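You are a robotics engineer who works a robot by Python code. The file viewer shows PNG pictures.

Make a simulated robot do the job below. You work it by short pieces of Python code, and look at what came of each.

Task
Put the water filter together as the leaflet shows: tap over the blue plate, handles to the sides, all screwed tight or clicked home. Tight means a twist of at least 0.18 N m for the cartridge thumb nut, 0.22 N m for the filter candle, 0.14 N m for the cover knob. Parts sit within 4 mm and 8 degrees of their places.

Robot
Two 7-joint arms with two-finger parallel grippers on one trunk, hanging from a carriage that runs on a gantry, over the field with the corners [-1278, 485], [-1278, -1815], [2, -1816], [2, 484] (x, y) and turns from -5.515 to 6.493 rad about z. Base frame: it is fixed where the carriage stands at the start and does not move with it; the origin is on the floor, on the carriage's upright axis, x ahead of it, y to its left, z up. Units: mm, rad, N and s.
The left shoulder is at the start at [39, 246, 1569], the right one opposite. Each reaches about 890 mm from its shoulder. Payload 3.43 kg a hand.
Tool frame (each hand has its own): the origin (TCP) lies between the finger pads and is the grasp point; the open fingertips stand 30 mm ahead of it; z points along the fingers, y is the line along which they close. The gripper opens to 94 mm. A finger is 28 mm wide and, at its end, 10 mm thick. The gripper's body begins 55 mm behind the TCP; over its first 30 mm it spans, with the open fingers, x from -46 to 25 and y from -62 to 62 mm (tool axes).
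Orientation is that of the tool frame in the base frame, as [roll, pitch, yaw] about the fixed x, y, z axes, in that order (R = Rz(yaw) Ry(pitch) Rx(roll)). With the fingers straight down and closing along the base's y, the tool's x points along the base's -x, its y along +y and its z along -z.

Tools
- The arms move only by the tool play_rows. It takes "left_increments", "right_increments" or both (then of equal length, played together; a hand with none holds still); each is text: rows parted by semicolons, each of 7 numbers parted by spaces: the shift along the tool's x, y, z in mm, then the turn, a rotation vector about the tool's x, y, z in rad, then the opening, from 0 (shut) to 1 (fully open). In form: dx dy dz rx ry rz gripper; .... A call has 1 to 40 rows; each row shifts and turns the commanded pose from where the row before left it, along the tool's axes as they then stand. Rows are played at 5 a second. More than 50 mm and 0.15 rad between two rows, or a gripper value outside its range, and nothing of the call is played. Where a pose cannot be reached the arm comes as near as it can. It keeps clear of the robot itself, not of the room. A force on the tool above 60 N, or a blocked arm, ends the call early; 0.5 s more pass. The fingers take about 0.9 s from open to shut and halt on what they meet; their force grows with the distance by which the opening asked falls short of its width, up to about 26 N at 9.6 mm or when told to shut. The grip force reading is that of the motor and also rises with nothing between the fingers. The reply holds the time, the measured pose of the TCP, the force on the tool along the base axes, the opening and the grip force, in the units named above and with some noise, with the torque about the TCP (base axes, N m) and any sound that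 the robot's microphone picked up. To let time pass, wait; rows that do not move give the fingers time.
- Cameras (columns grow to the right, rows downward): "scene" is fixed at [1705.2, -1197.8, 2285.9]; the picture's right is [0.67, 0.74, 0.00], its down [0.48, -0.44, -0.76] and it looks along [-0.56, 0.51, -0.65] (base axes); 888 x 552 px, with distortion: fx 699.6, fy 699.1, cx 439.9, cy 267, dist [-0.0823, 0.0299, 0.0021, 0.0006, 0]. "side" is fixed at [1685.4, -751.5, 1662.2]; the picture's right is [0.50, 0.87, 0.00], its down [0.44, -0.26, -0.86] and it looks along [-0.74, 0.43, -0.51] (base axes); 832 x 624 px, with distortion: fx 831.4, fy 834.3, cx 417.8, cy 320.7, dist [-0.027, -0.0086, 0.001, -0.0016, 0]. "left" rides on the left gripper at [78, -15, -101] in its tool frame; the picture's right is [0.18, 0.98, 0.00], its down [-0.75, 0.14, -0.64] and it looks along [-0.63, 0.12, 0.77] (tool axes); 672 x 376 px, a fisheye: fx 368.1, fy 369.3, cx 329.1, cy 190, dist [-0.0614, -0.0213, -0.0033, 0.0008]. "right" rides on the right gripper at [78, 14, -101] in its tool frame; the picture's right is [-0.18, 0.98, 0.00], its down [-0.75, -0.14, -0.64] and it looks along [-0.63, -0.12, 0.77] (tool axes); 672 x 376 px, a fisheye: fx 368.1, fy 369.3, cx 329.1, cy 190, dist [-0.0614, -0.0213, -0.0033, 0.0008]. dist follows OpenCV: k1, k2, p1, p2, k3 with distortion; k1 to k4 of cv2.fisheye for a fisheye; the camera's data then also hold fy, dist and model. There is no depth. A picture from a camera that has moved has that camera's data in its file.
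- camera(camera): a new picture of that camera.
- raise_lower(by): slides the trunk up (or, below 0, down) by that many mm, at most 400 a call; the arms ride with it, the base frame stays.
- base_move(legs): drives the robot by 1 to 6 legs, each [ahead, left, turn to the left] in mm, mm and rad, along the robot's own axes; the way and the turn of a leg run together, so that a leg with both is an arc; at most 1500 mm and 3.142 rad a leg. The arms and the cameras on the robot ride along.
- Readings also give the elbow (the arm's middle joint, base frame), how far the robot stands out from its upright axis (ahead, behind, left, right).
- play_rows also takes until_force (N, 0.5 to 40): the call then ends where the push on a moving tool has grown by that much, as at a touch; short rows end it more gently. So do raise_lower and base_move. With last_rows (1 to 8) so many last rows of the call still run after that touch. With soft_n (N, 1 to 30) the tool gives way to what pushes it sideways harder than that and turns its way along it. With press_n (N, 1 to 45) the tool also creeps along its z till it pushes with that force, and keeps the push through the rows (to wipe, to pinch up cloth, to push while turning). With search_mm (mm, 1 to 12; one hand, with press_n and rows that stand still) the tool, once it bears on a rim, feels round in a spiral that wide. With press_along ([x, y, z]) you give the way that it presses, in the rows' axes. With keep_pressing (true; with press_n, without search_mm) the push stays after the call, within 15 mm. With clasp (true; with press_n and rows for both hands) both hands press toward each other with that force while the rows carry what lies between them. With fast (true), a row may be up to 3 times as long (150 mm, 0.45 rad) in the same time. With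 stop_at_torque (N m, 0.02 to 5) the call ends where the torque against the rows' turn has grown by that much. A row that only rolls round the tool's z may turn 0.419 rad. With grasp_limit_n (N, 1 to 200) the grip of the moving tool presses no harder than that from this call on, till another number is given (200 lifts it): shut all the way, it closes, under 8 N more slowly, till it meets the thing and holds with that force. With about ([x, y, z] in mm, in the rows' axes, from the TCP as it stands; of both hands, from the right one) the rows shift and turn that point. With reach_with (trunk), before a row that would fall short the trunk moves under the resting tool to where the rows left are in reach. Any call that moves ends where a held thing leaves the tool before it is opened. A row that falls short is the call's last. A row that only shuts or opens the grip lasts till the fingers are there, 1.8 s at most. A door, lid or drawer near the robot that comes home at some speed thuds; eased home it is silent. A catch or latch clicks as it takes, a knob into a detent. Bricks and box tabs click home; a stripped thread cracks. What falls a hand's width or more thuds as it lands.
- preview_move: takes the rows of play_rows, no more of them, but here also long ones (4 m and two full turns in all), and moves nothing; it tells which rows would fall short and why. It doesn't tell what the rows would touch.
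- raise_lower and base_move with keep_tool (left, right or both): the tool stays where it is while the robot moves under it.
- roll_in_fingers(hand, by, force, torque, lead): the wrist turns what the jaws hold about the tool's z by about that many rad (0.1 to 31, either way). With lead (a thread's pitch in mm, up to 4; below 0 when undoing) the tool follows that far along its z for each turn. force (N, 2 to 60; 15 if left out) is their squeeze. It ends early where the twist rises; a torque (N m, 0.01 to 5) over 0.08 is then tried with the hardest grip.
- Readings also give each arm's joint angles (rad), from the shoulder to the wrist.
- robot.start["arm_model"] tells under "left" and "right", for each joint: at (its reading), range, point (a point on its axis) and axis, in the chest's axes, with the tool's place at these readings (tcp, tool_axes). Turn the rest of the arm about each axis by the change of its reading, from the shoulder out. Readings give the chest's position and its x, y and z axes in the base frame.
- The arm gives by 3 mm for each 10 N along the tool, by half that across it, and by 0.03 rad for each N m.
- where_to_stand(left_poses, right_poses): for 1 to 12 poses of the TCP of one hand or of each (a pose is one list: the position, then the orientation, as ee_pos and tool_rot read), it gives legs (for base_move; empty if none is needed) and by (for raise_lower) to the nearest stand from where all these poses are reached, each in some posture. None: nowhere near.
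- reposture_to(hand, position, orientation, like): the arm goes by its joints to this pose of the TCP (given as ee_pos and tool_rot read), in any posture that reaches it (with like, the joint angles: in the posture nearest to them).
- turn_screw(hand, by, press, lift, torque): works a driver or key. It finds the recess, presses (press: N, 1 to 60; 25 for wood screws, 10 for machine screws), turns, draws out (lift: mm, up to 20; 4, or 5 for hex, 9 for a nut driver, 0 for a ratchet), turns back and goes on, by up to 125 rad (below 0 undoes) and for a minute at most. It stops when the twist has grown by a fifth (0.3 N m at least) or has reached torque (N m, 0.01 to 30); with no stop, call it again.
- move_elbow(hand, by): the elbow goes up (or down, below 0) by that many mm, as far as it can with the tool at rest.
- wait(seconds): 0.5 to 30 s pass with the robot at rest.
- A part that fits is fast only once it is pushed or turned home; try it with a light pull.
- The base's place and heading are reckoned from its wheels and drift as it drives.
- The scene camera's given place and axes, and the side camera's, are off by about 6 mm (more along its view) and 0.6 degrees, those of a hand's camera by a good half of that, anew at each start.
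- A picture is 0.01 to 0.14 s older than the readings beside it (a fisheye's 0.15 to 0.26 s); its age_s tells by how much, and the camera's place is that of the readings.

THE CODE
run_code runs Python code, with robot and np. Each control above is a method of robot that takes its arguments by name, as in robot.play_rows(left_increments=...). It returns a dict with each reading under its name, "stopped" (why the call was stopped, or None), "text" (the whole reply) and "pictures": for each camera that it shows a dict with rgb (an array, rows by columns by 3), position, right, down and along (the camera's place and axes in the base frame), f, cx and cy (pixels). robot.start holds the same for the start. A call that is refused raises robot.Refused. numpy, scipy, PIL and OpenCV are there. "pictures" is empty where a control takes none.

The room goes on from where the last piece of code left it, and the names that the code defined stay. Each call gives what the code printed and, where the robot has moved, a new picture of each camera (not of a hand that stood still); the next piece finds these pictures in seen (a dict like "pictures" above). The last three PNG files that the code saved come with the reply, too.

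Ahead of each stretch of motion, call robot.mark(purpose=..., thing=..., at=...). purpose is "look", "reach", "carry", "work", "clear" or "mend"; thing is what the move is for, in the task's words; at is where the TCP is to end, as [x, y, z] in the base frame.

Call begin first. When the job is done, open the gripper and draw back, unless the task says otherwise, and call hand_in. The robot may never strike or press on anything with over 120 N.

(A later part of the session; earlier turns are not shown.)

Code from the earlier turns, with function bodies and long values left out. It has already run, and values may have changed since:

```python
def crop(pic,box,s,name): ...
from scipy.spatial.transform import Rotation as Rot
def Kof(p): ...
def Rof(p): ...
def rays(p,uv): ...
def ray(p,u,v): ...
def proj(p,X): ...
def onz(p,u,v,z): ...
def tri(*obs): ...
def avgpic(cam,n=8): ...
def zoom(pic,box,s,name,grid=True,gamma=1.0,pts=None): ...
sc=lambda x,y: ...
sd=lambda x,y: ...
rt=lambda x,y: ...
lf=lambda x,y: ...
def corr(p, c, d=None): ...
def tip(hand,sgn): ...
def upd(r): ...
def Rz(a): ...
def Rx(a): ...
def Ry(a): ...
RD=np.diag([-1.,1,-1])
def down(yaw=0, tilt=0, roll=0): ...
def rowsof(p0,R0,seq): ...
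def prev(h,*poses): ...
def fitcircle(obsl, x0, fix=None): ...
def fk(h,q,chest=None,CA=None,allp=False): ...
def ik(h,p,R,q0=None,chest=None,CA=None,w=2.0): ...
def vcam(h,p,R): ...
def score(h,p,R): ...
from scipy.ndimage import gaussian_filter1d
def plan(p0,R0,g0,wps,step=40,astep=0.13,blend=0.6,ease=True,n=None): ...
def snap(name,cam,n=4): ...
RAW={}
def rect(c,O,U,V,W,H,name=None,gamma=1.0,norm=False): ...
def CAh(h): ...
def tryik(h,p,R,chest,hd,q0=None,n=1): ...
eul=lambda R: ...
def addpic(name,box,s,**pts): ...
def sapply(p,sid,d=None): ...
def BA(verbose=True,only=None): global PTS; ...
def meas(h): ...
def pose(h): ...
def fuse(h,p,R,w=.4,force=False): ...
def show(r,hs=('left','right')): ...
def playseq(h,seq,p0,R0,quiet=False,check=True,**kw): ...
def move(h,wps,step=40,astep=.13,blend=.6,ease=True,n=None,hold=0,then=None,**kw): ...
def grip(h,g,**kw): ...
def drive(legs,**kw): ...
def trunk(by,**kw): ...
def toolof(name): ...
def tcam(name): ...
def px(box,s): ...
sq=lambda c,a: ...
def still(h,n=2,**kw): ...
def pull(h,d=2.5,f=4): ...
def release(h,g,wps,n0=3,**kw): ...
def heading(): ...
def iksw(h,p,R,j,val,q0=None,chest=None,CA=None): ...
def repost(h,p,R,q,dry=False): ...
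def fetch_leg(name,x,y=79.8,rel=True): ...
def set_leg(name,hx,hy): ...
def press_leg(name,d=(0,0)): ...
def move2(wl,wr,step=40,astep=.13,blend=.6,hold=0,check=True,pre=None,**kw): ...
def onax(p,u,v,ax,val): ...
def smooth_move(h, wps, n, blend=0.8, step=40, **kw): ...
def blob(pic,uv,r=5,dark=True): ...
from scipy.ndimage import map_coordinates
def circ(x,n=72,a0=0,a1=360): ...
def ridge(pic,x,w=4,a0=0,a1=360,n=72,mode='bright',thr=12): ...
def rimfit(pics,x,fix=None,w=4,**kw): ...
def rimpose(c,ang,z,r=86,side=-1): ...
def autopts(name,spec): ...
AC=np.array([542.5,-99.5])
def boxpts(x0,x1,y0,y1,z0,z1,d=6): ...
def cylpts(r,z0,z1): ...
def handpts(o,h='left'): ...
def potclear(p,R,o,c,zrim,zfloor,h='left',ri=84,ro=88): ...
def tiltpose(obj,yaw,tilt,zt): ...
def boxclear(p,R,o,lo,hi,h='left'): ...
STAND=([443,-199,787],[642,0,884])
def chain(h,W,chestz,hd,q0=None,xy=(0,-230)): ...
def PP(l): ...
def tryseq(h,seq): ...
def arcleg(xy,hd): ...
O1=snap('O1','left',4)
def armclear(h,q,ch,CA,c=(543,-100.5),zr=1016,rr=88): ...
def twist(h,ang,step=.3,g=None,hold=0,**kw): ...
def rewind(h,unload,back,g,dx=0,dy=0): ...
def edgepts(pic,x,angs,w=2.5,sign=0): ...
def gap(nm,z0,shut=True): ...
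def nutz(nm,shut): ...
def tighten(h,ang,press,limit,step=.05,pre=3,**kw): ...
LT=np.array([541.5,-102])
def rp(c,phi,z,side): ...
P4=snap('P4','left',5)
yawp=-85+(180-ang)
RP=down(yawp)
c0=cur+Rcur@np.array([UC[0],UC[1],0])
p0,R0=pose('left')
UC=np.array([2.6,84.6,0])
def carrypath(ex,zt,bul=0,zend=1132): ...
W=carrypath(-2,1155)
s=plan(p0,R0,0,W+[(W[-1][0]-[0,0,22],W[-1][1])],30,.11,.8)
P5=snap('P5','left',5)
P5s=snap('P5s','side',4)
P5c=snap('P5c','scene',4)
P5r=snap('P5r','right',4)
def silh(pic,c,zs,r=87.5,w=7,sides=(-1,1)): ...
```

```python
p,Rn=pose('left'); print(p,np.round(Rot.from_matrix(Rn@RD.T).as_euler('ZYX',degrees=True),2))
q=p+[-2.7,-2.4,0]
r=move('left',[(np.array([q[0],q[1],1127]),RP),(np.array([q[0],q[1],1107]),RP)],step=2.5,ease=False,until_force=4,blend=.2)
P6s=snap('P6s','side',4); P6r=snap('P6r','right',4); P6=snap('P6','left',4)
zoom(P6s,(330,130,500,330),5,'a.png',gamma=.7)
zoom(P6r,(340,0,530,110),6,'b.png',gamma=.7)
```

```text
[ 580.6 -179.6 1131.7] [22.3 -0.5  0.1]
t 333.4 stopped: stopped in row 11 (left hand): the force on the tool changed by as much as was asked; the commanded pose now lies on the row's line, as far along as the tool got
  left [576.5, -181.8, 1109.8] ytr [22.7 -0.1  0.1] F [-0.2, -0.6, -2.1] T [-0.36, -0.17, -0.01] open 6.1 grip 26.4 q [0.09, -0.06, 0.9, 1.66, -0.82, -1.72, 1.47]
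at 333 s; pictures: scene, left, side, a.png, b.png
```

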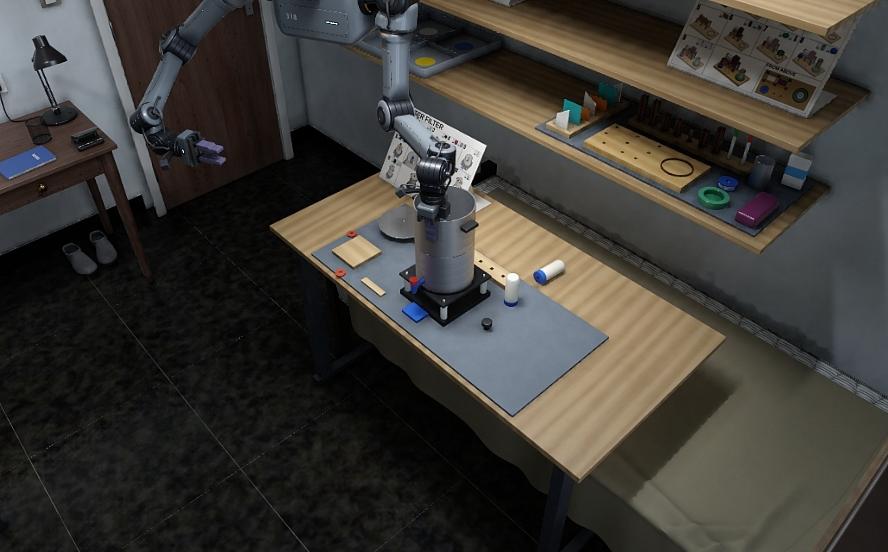

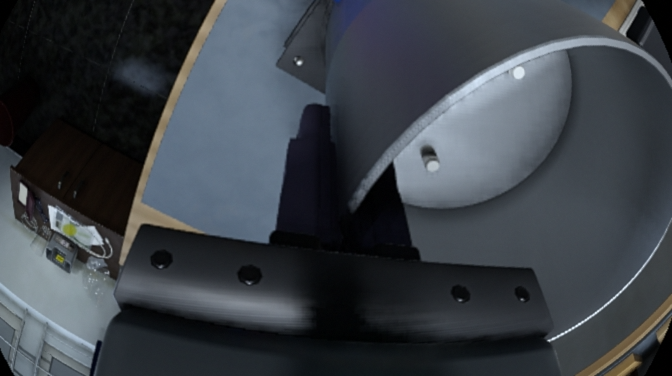

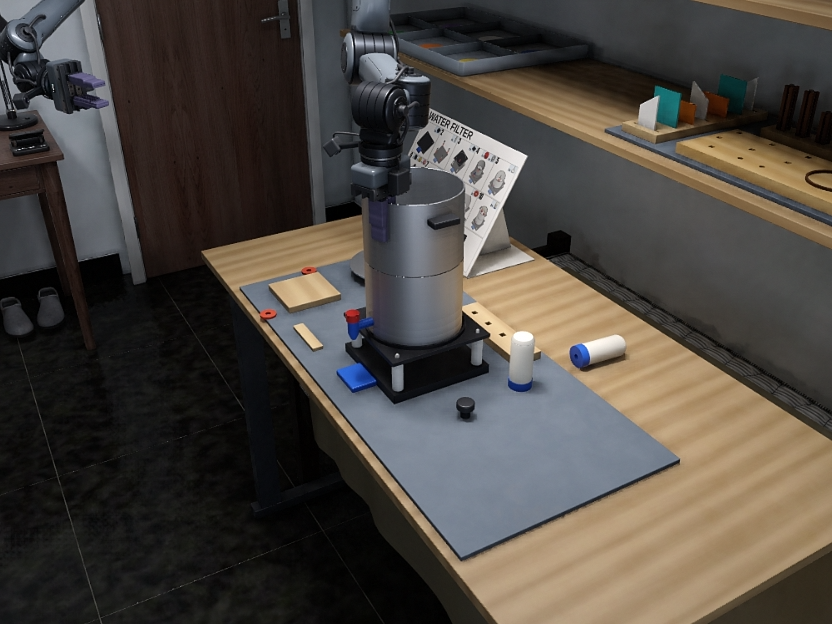

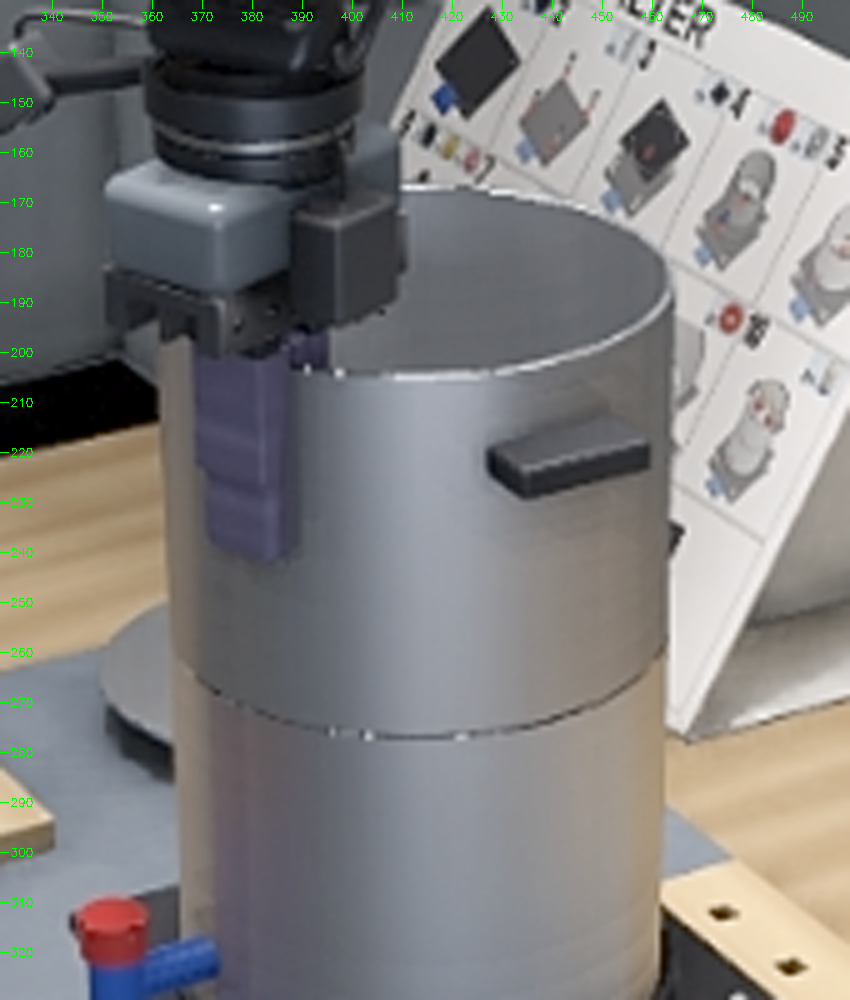

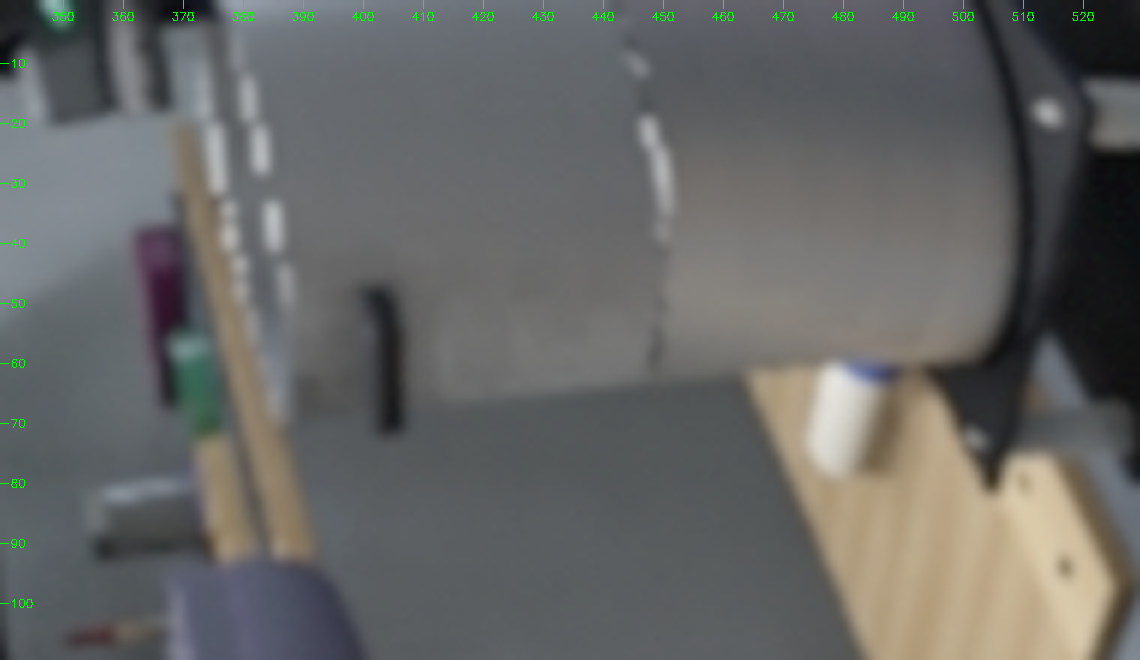

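```python
def pin(pic,uv,z=882.5):
    u=blob(pic,uv,5,dark=False); return onz(pic,*u,z)
A=[pin(O1,u) for u in [(374.5,18.5),(535,40),(364.5,172)]]; print('O1',np.round(A,1).tolist(),'centre',(A[1]+A[2])/2)
rimfit([O1],[543,-100.5,1016,86],fix={3:86},w=5,mode='bright')
A=[pin(P4,u) for u in [(34,80),(127,93),(133,202)]]; print('P4',np.round(A,1).tolist(),'centre',(A[0]+A[2])/2)
rimfit([P4],[541.5,-102,1016,86],fix={3:86},w=6,mode='bright')
print(STAND,AC)
for nm,pic in (('side',P6s),('M0s',corr(RAW['M0s'],'side'))):
    A=[pin(pic,u) for u in [(396.8,355.3),(477,330)]]; print(nm,np.round(A,1).tolist())
    print(silh(pic,AC,np.arange(895,1005,3),w=6))
zoom(P4,(0,20,200,290),4,'a.png',gamma=.6)
zoom(P6s,(335,290,500,385),7,'b.png',gamma=.45)
zoom(P6,(260,0,360,100),8,'c.png',gamma=.6)
```

```text
O1 [[625.3, -183.4, 882.5], [462.1, -182.8, 882.5], [626.9, -20.2, 882.5]] centre [ 544.5 -101.5  882.5]
rim [ 543.1 -100.6 1015.1   86. ] n [41] med 0.24
P4 [[463.9, -15.8, 882.5], [627.9, -16.3, 882.5], [626.1, -180.8, 882.5]] centre [545.  -98.3 882.5]
rim [ 542.7 -102.2 1016.    86. ] n [49] med 0.03
([443, -199, 787], [642, 0, 884]) [542.5 -99.5]
side [[631.3, -188.1, 882.5], [630.1, -18.1, 882.5]]
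{-1: ([-0.44, -0.9], 4.1, 2.3), 1: ([0.55, 0.83], -2.6, 2.3)}
M0s [[631.3, -188.0, 882.5], [630.6, -18.7, 882.5]]
{-1: ([-0.44, -0.9], 2.1, 1.9), 1: ([0.55, 0.83], -0.9, 1.8)}
at 333 s; pictures: a.png, b.png, c.png
```

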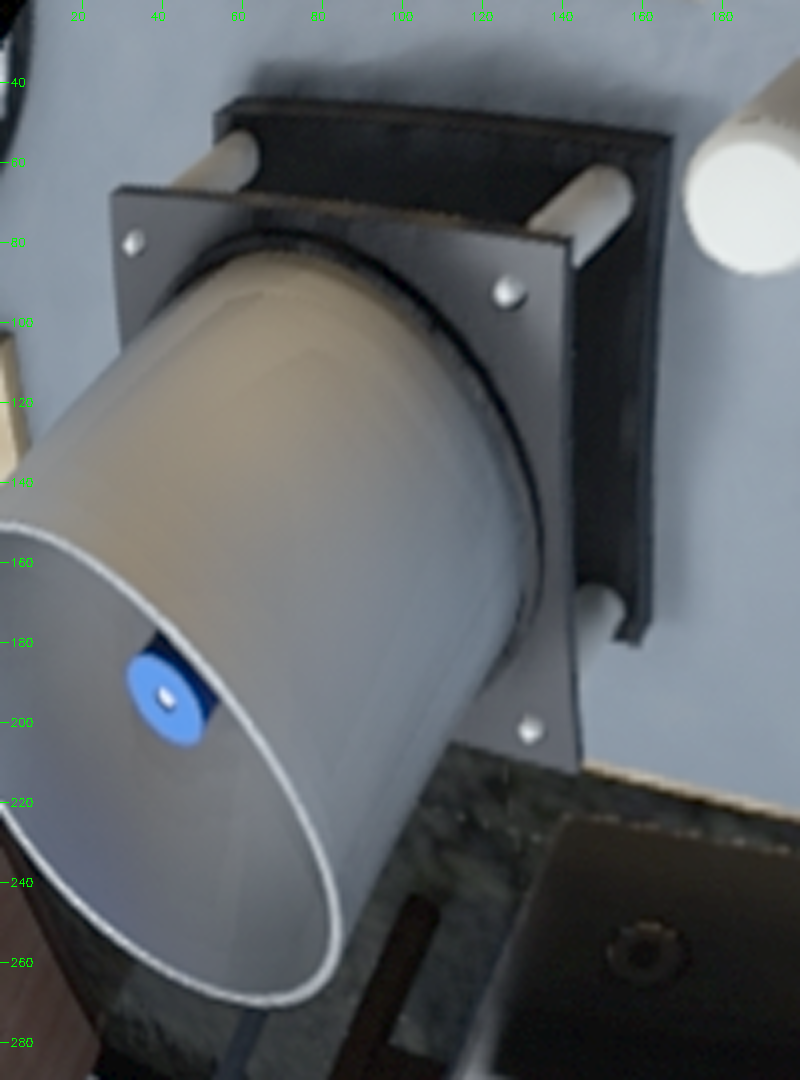

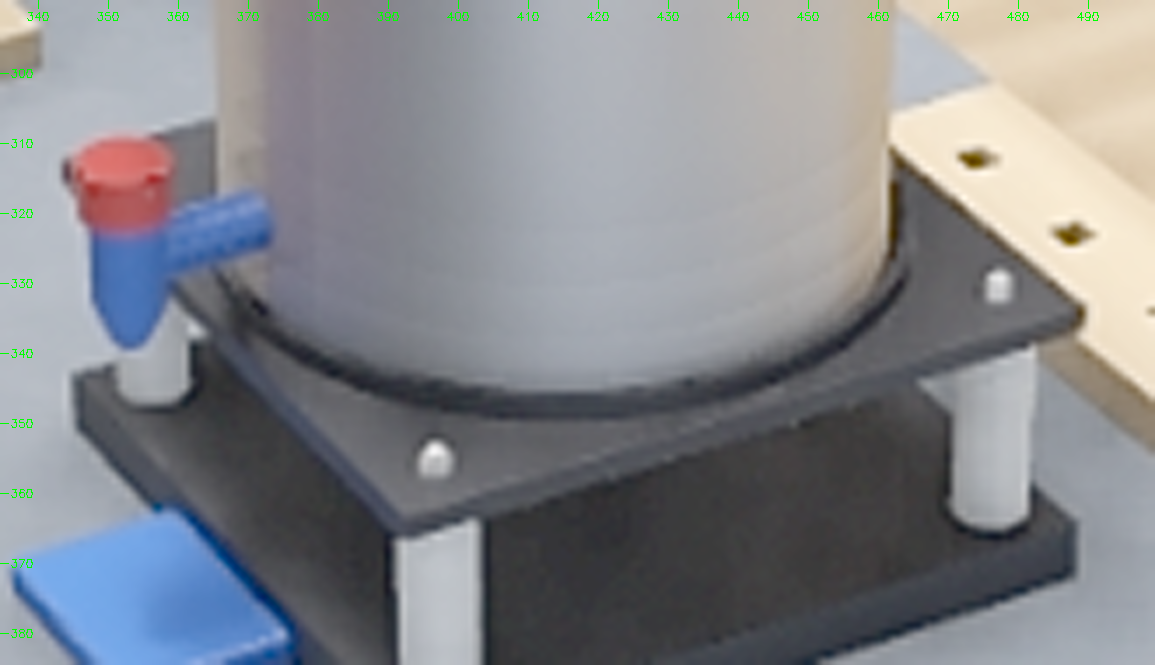

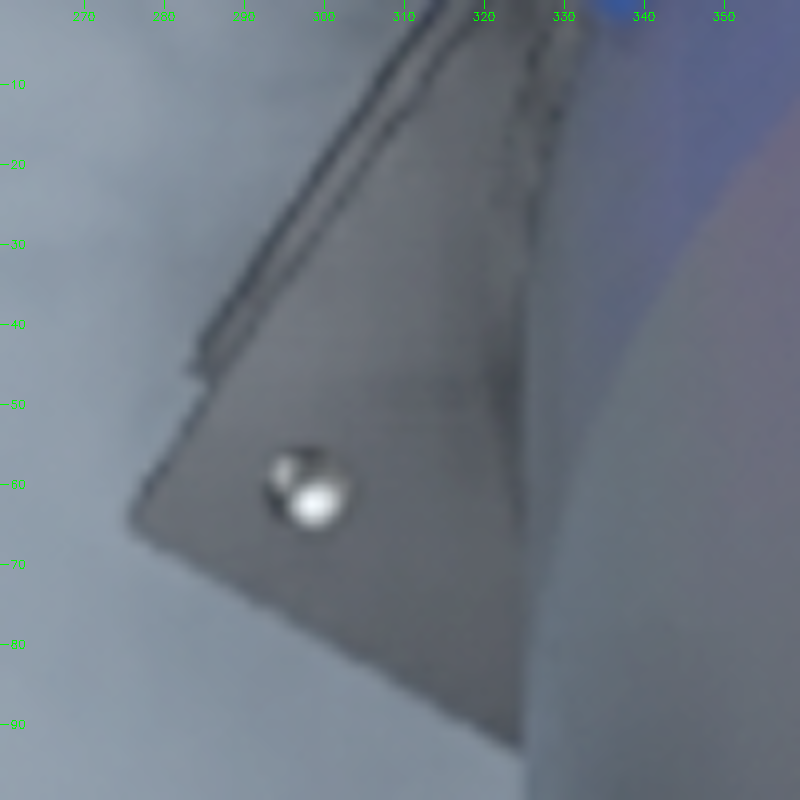

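```python
T=tcam('P6')
for u in [(141,224),(535,268)]: print(onz(T,*u,-55), onax(T,*u,0,25))
for u in [(113,298),(553,333)]: print(onax(T,*u,0,25))
C=np.array([541.5,-102.]); ZR=1145.3; ZF=1018
def sealpose(stud,yaw,tilt,d,zbot):
    Rk=down(yaw,tilt)
    # seal centre at tool (-d,0,zs); lowest tip corner 1 mm above the seal's underside
    low=max((Rk@np.array([x,0,30]))[2]*-1 for x in(-14,14))
    pz=zbot+1+low
    zs=(pz-(zbot+3.5)+(Rk@np.array([-d,0,0]))[2])/(-Rk[2,2])
    off=Rk@np.array([-d,0,zs])
    return np.array([stud[0]-off[0],stud[1]-off[1],pz]),Rk,zs
for tilt,d in [(0,0),(0,8),(4,8),(6,6),(8,4),(10,0),(10,4)]:
    p,Rk,zs=sealpose(C+[39.5,0],0,tilt,d,ZF)
    print(tilt,d,p,round(zs,1),potclear(p,Rk,48,C,ZR,ZF,ri=84.5,ro=88))
```

```text
[ 21.6 -48.  -55. ] [ 25.  -46.2 -57.9]
[ 22.3  49.9 -55. ] [ 25.   46.7 -57.4]
[ 25.  -45.7 -76.8]
[ 25.   44.8 -77.1]
0 0 [ 581. -102. 1049.] 27.5 {'tips': 1.0, 'fing': 15.7, 'body': 1.0, 'box': 0.0, 'wrist': 16.1, 'cam': 20.1}
0 8 [ 573. -102. 1049.] 27.5 {'tips': 1.0, 'fing': 21.8, 'body': 7.0, 'box': 5.2, 'wrist': 22.3, 'cam': 14.7}
4 8 [ 571.  -102.  1049.9] 29.0 {'tips': 1.0, 'fing': 23.3, 'body': 11.2, 'box': 11.0, 'wrist': 32.2, 'cam': 4.9}
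6 6 [ 571.9 -102.  1050.3] 29.6 {'tips': 1.0, 'fing': 22.7, 'body': 11.9, 'box': 12.0, 'wrist': 35.3, 'cam': 1.2}
8 4 [ 572.9 -102.  1050.7] 30.0 {'tips': 1.0, 'fing': 22.0, 'body': 12.7, 'box': 13.2, 'wrist': 38.5, 'cam': 0.0}
10 0 [ 575.8 -102.  1051. ] 29.9 {'tips': 1.0, 'fing': 19.9, 'body': 12.1, 'box': 12.4, 'wrist': 39.7, 'cam': -7.9}
10 4 [ 571.7 -102.  1051. ] 30.6 {'tips': 1.0, 'fing': 22.9, 'body': 14.8, 'box': 16.4, 'wrist': 43.4, 'cam': -11.6}
at 333 s; pictures: none, as the robot has not moved
```

```python
def lean(R,az,t): # fingers lean by t degrees toward the azimuth az
    return Rz(az)@Ry(-t)@Rz(-az)@R
p0,R0=pose('left'); print(p0)
SA=np.array([235.7,-279.7])+[1,-0.5]
pA,RA,_=sealpose(SA,-90,2,8,787); print(pA)
for t in (0,10,20):
    W=[(p0+[0,0,45],RP),(p0+[0,0,80],down(yawp,t)),(np.array([520,-262,1180]),lean(down(0),-35,t)),(np.array([330,-285,1010]),down(-60)),(pA+[0,0,90],RA,.58),(pA+[0,0,45],RA,.58)]
    seq=[(p0,RP,0.36)]+plan(p0,RP,0.36,W,40,.13,.6)
    print(t,len(seq),tryseq('left',seq+[(pA,RA,.58)])[:200])
```

```text
[ 576.5 -181.8 1109.8]
[ 236.7 -271.2  818.5]
0 21 every row is in reach
10 22 every row is in reach
20 24 every row is in reach
at 333 s; pictures: scene, side
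```

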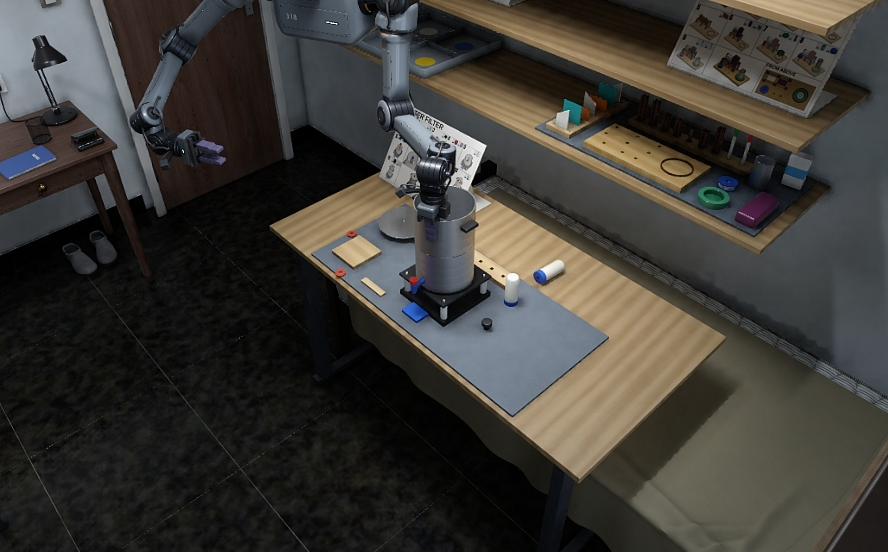

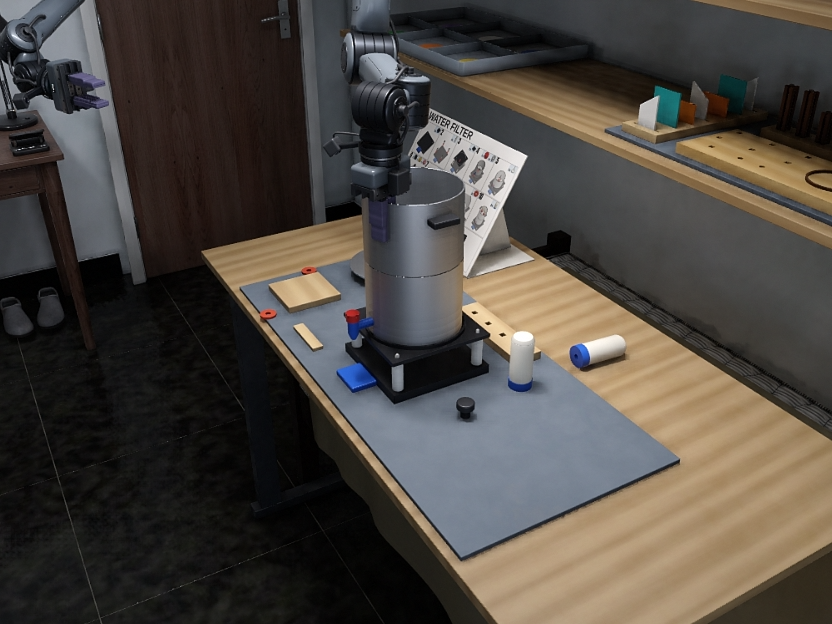

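```python
robot.mark(purpose='reach',thing='first seal',at=[float(v) for v in pA])
W=[(p0+[0,0,85],RP),(np.array([520,-262,1188]),down(0)),(np.array([330,-285,1010]),down(-60)),(pA+[0,0,90],RA,.58),(pA+[0,0,40],RA,.58)]
seq=[(p0,RP,0.36)]+plan(p0,RP,0.36,W,40,.13,.5)
r=playseq('left',seq,p0,R0)
Q1=snap('Q1','left',5); T=tcam('Q1'); tp,Rt=toolof('Q1'); print(tp)
zoom(Q1,(240,40,430,200),5,'a.png',gamma=.8,pts=proj(Q1,circ([SA[0],SA[1],793.7,19.5],40)))
Q1s=snap('Q1s','side',4); Q1c=snap('Q1c','scene',4)
print(rimfit([Q1s,Q1c],[541,-102,1145,86],fix={3:86},w=4,mode='bright'))
zoom(Q1s,(330,150,500,350),5,'b.png',gamma=.7)
```

```text
t 338.0 stopped: None
  left [235.7, -270.3, 859.2] ytr [-90.3   2.2  -0.3] F [-0.8, 0.1, -0.1] T [0.01, -0.01, 0.01] open 54.4 grip 0.0 q [0.09, 0.26, -0.87, 1.03, -0.34, -0.82, 0.71]
[ 235.9 -269.4  857.8]
rim [ 541.1 -102.1 1144.2   86. ] n [61, 52] med 0.24
[ 541.1 -102.1 1144.2   86. ]
at 338 s; pictures: scene, left, side, a.png, b.png
```

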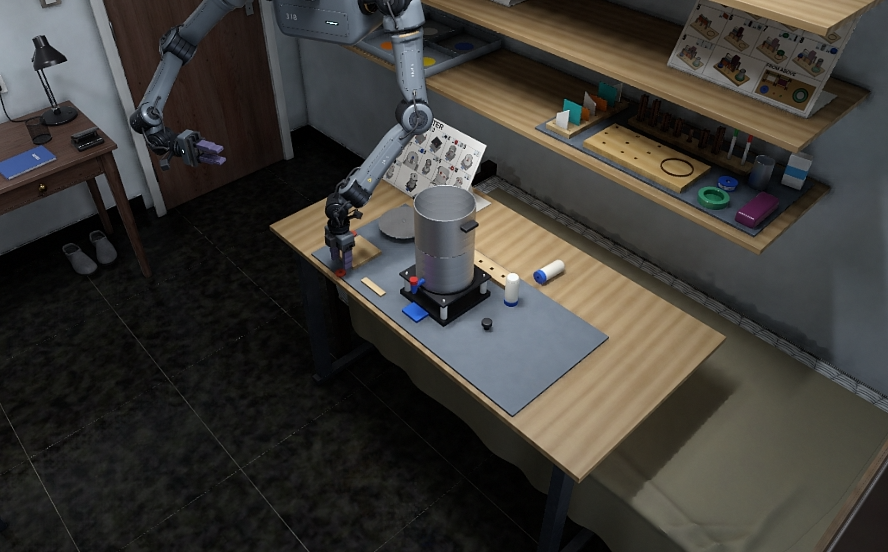

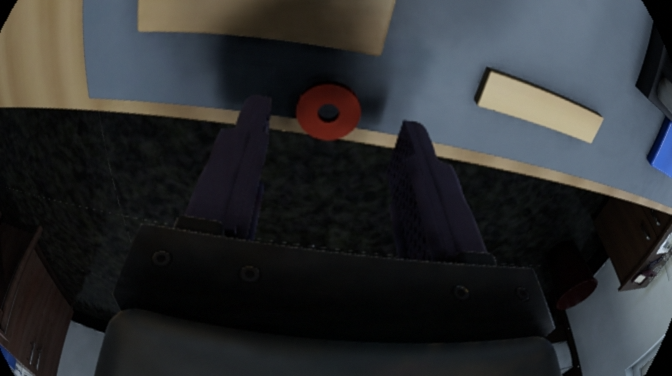

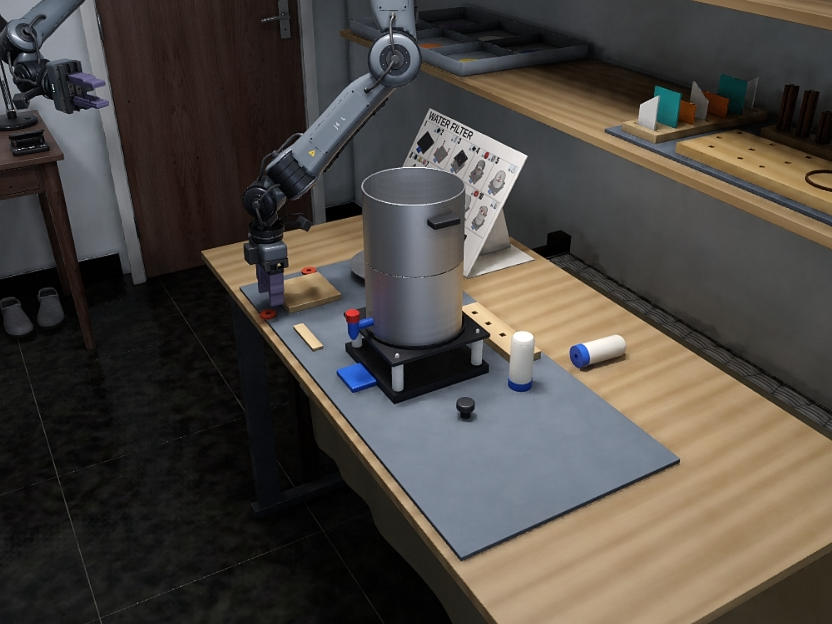

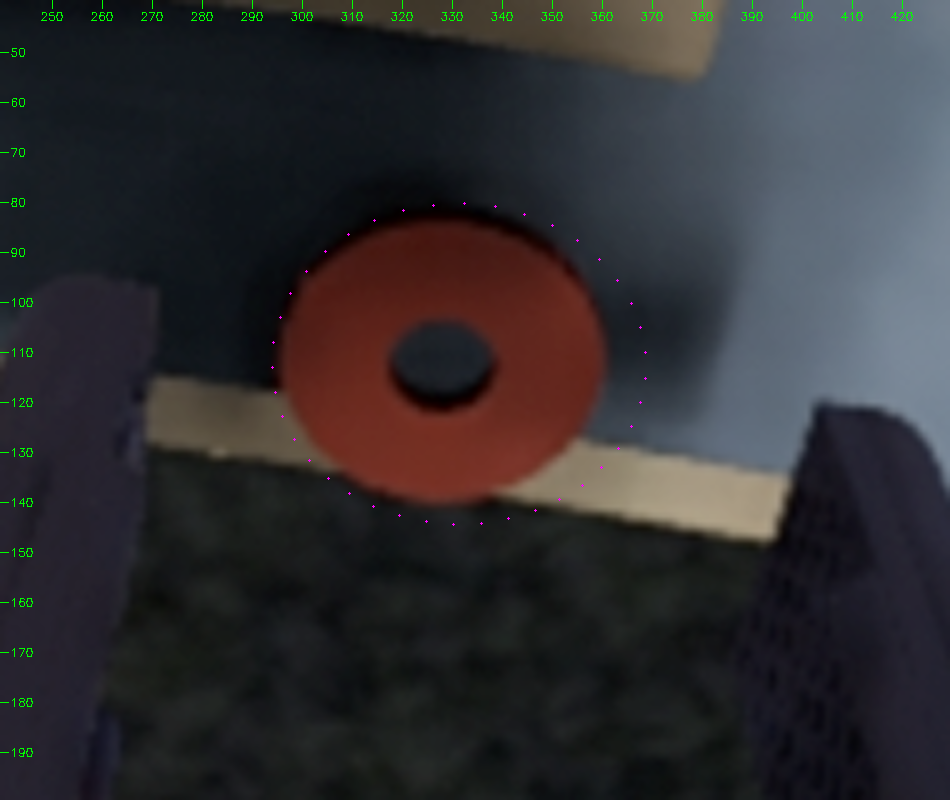

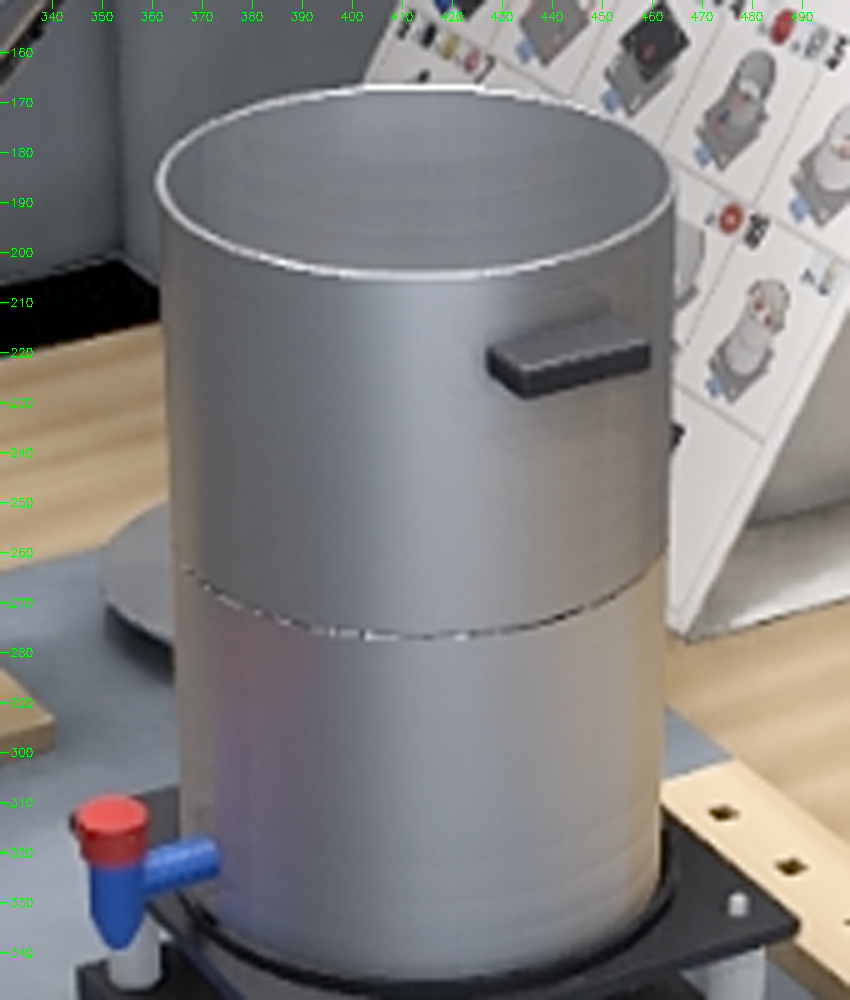

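```python
P=px((240,40,430,200),5)
out=PP([(279,360),(295,290),(350,238),(440,219),(530,240),(590,295),(606,360),(585,435),(525,487),(445,505),(360,487),(300,435)])
c,e=fitcircle([(Q1,out)],[236,-280,791,17],fix={2:791}); print(c,e)
hol=PP([(388,365),(405,332),(442,319),(480,333),(497,365),(480,398),(442,411),(405,398)])
print(fitcircle([(Q1,hol)],[236,-280,791,5],fix={2:791}))
off=c[:2]-tp[:2]; p,Rn=pose('left'); print(p,off)
pA,RA,zs=sealpose(p[:2]+off,-90,2,8,787); print(pA)
r=move('left',[(np.array([pA[0],pA[1],824]),RA)],step=18)
r=move('left',[(np.array([pA[0],pA[1],814]),RA)],step=1.6,ease=False,until_force=2.5)
Q2=snap('Q2','left',3); T=tcam('Q2')
zoom(Q2,(240,70,430,230),5,'a.png',gamma=.8,pts=proj(T,circ([-8,0,26.5,17.2],40)))
```

```text
[ 235.1 -281.6  791.    17.7] 0.18379691397563994
(array([ 235.2, -281.4,  791. ,    5.7]), np.float64(0.0448910537881967))
[ 236.3 -270.9  858.8] [ -0.7 -12.2]
[ 235.6 -274.1  818.5]
t 339.3 stopped: None
  left [234.9, -273.8, 825.2] ytr [-90.3   2.2  -0.4] F [-0.7, 0.3, -0.1] T [-0.04, 0.0, -0.02] open 54.4 grip 0.0 q [0.16, 0.17, -0.9, 0.78, -0.28, -0.69, 0.66]
t 341.0 stopped: stopped in row 6 (left hand): the force on the tool changed by as much as was asked; the commanded pose now lies on the row's line, as far along as the tool got
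  left [234.5, -275.1, 819.5] ytr [-90.2   1.8   0.1] F [0.7, 0.1, 1.0] T [0.02, 0.0, 0.02] open 54.4 grip 0.0 q [0.17, 0.14, -0.91, 0.72, -0.27, -0.68, 0.65]
at 341 s; pictures: scene, left, side, a.png
```

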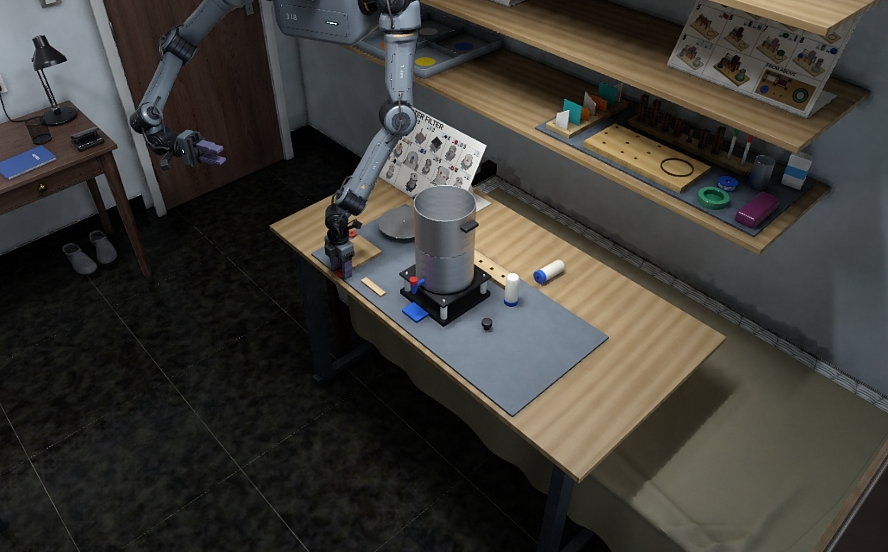

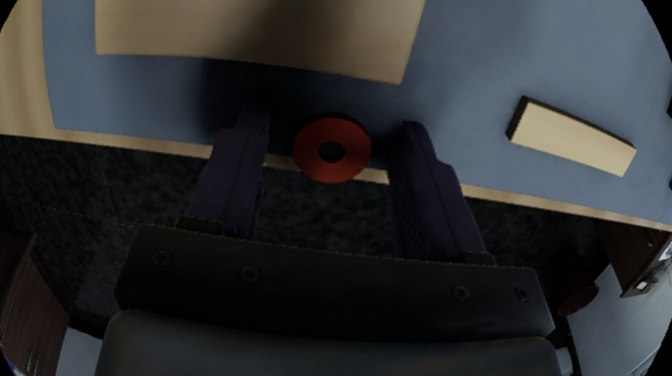

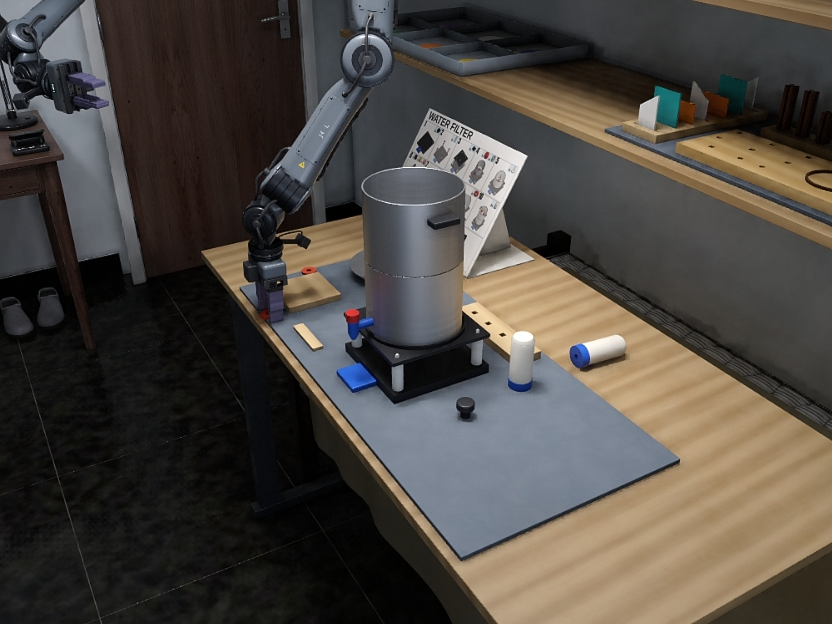

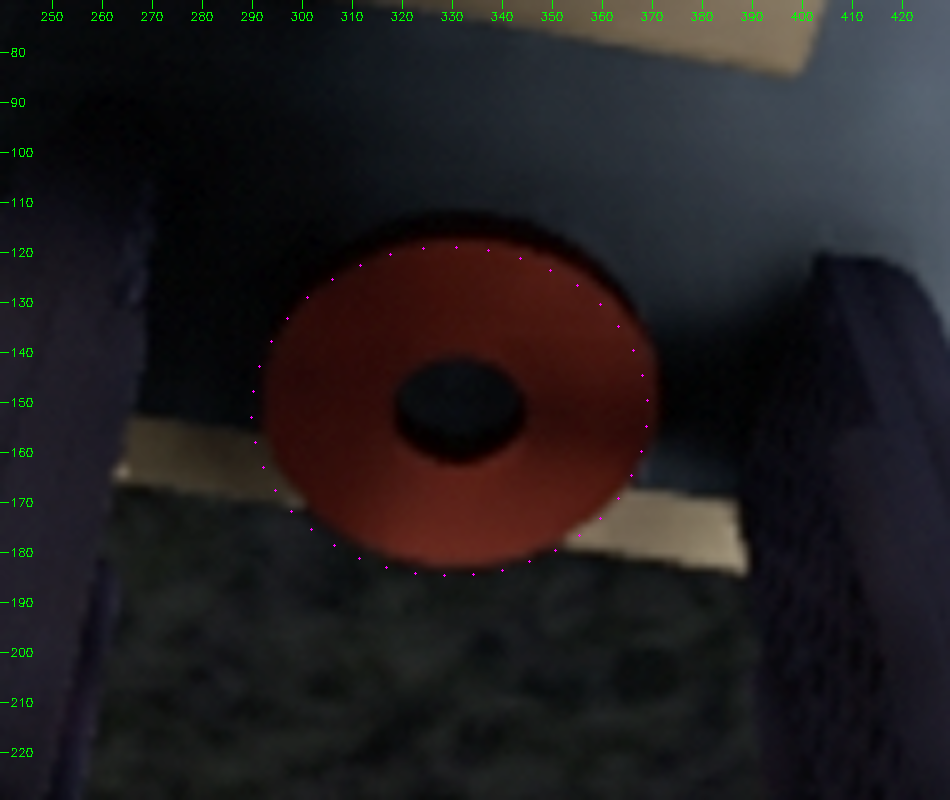

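```python
r=grip('left',0.0,grasp_limit_n=14)
Q3=snap('Q3','left',3); T=tcam('Q3')
zoom(Q3,(240,70,430,230),5,'a.png',gamma=.7,pts=proj(T,circ([-7,0,26.5,17.4],40)))
C=np.array([541.8,-102.]); ZR=1144.5; ZF=1017.5
p0,R0=pose('left')
pS,RS,zs=sealpose(C+[39.5,0],0,2,7,ZF); print(pS)
for t in (0,12,24):
    W=[(p0+[0,0,50],RA),(np.array([400,-262,1120]),lean(down(-50),-55,t*.6)),(np.array([480,-215,1198]),lean(down(-25),-40,t)),(np.array([565,-108,1195]),lean(RS,-10,t*.7)),(pS+[0,0,95],RS),(pS+[0,0,45],RS)]
    seq=plan(p0,R0,0,W,40,.13,.5)
    print(t,len(seq),tryseq('left',seq+[(pS,RS,0)])[:200])
```

```text
t 342.7 stopped: None
  left [236.3, -273.7, 818.3] ytr [-90.2   1.8   0. ] F [-0.5, -1.2, -0.8] T [-0.01, -0.01, -0.01] open 33.2 grip 12.2 q [0.17, 0.14, -0.9, 0.72, -0.27, -0.68, 0.65]
  > left_mean force: [-0.32, -0.11, 0.29]
  > right_mean force: [0.05, 0.32, 0.25]
[ 573.3 -102.  1049. ]
0 20 every row is in reach
12 20 every row is in reach
24 21 every row is in reach
at 343 s; pictures: scene, left, side, a.png
```

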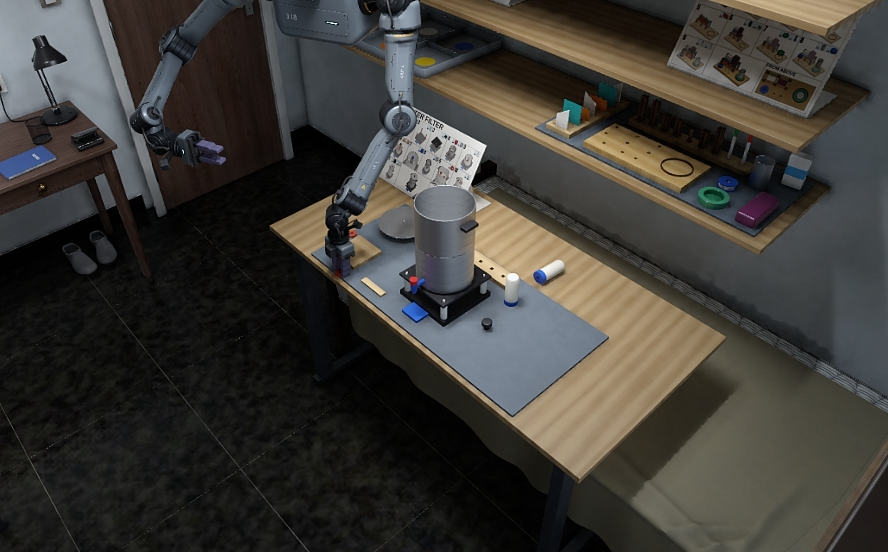

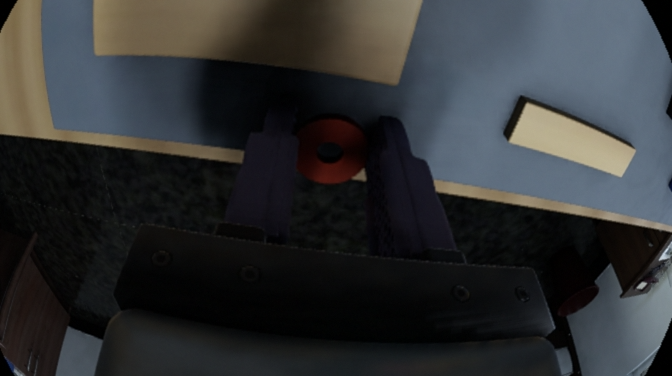

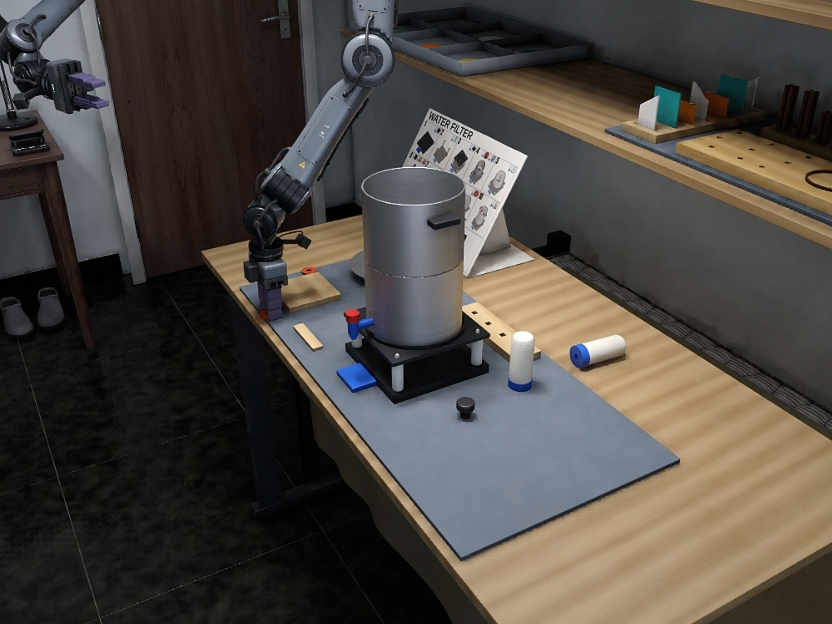

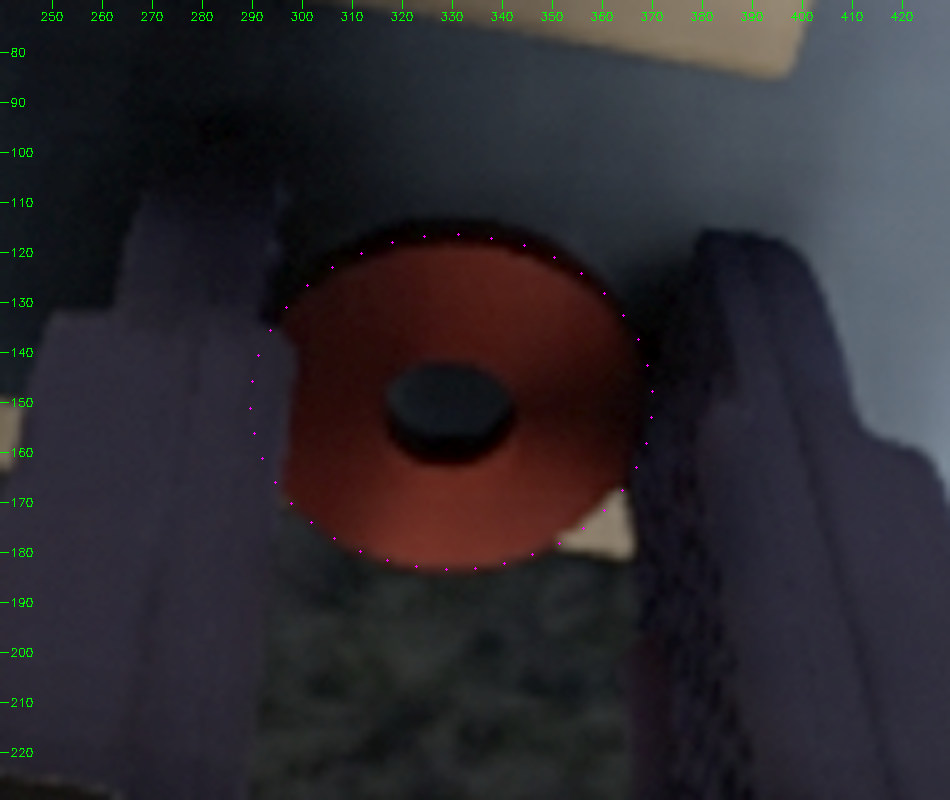

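```python
def pathclear(seq,o,extra=None):
    best={}
    S=[]
    for a,b in zip(seq[:-1],seq[1:]):
        S+= [(a[0],a[1]),((a[0]+b[0])/2,a[1])]
    S.append(seq[-1][:2])
    for i,(p,Rk) in enumerate(S):
        d=potclear(p,Rk,o,C,ZR,ZF,ri=84.5,ro=88)
        hb=min(min(boxclear(p,Rk,o,[C[0]+s*99-12,C[1]-24,1118],[C[0]+s*99+12,C[1]+24,1132]).values()) for s in(-1,1))
        d['handle']=hb
        for k,v in d.items():
            if k not in best or v<best[k][0]: best[k]=(v,i//2)
    return best
t=12
W=[(p0+[0,0,50],RA),(np.array([400,-262,1120]),lean(down(-50),-55,t*.6)),(np.array([480,-215,1198]),lean(down(-25),-40,t)),(np.array([565,-108,1198]),lean(RS,-10,t*.7)),(pS+[0,0,100],RS),(pS+[0,0,60],RS)]
seq=plan(p0,R0,0,W,40,.13,.5); pc=pathclear(seq,34); print(pc)
assert min(v[0] for v in pc.values())>10
robot.mark(purpose='carry',thing='first seal',at=[float(v) for v in pS])
r=playseq('left',seq,p0,R0)
Q4=snap('Q4','left',5); T=tcam('Q4'); tp,Rt=toolof('Q4'); print(tp)
x=rimfit([Q4],[C[0],C[1],ZR,86],fix={3:86},w=6,mode='bright')
zoom(Q4,(150,0,520,230),3,'a.png',gamma=.7,pts=proj(Q4,np.array([[C[0]+39.5,C[1],1038],[C[0]-39.5,C[1],1038]])))
```

```text
{'tips': (17.4, 12), 'fing': (26.3, 18), 'body': (22.0, 19), 'box': (22.2, 19), 'wrist': (77.0, 19), 'cam': (55.8, 19), 'handle': (35.4, 19)}
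t 347.8 stopped: None
  left [574.1, -96.7, 1108.3] ytr [ 0.3  1.8 -0.3] F [0.8, 0.1, -0.7] T [0.02, 0.02, -0.01] open 33.2 grip 12.5 q [-0.12, -0.1, 0.8, 1.83, 0.14, -1.65, 0.21]
[ 574.4  -96.2 1106.7]
rim [ 541.4 -102.3 1141.2   86. ] n [22] med 0.12
at 348 s; pictures: scene, left, side, a.png
```

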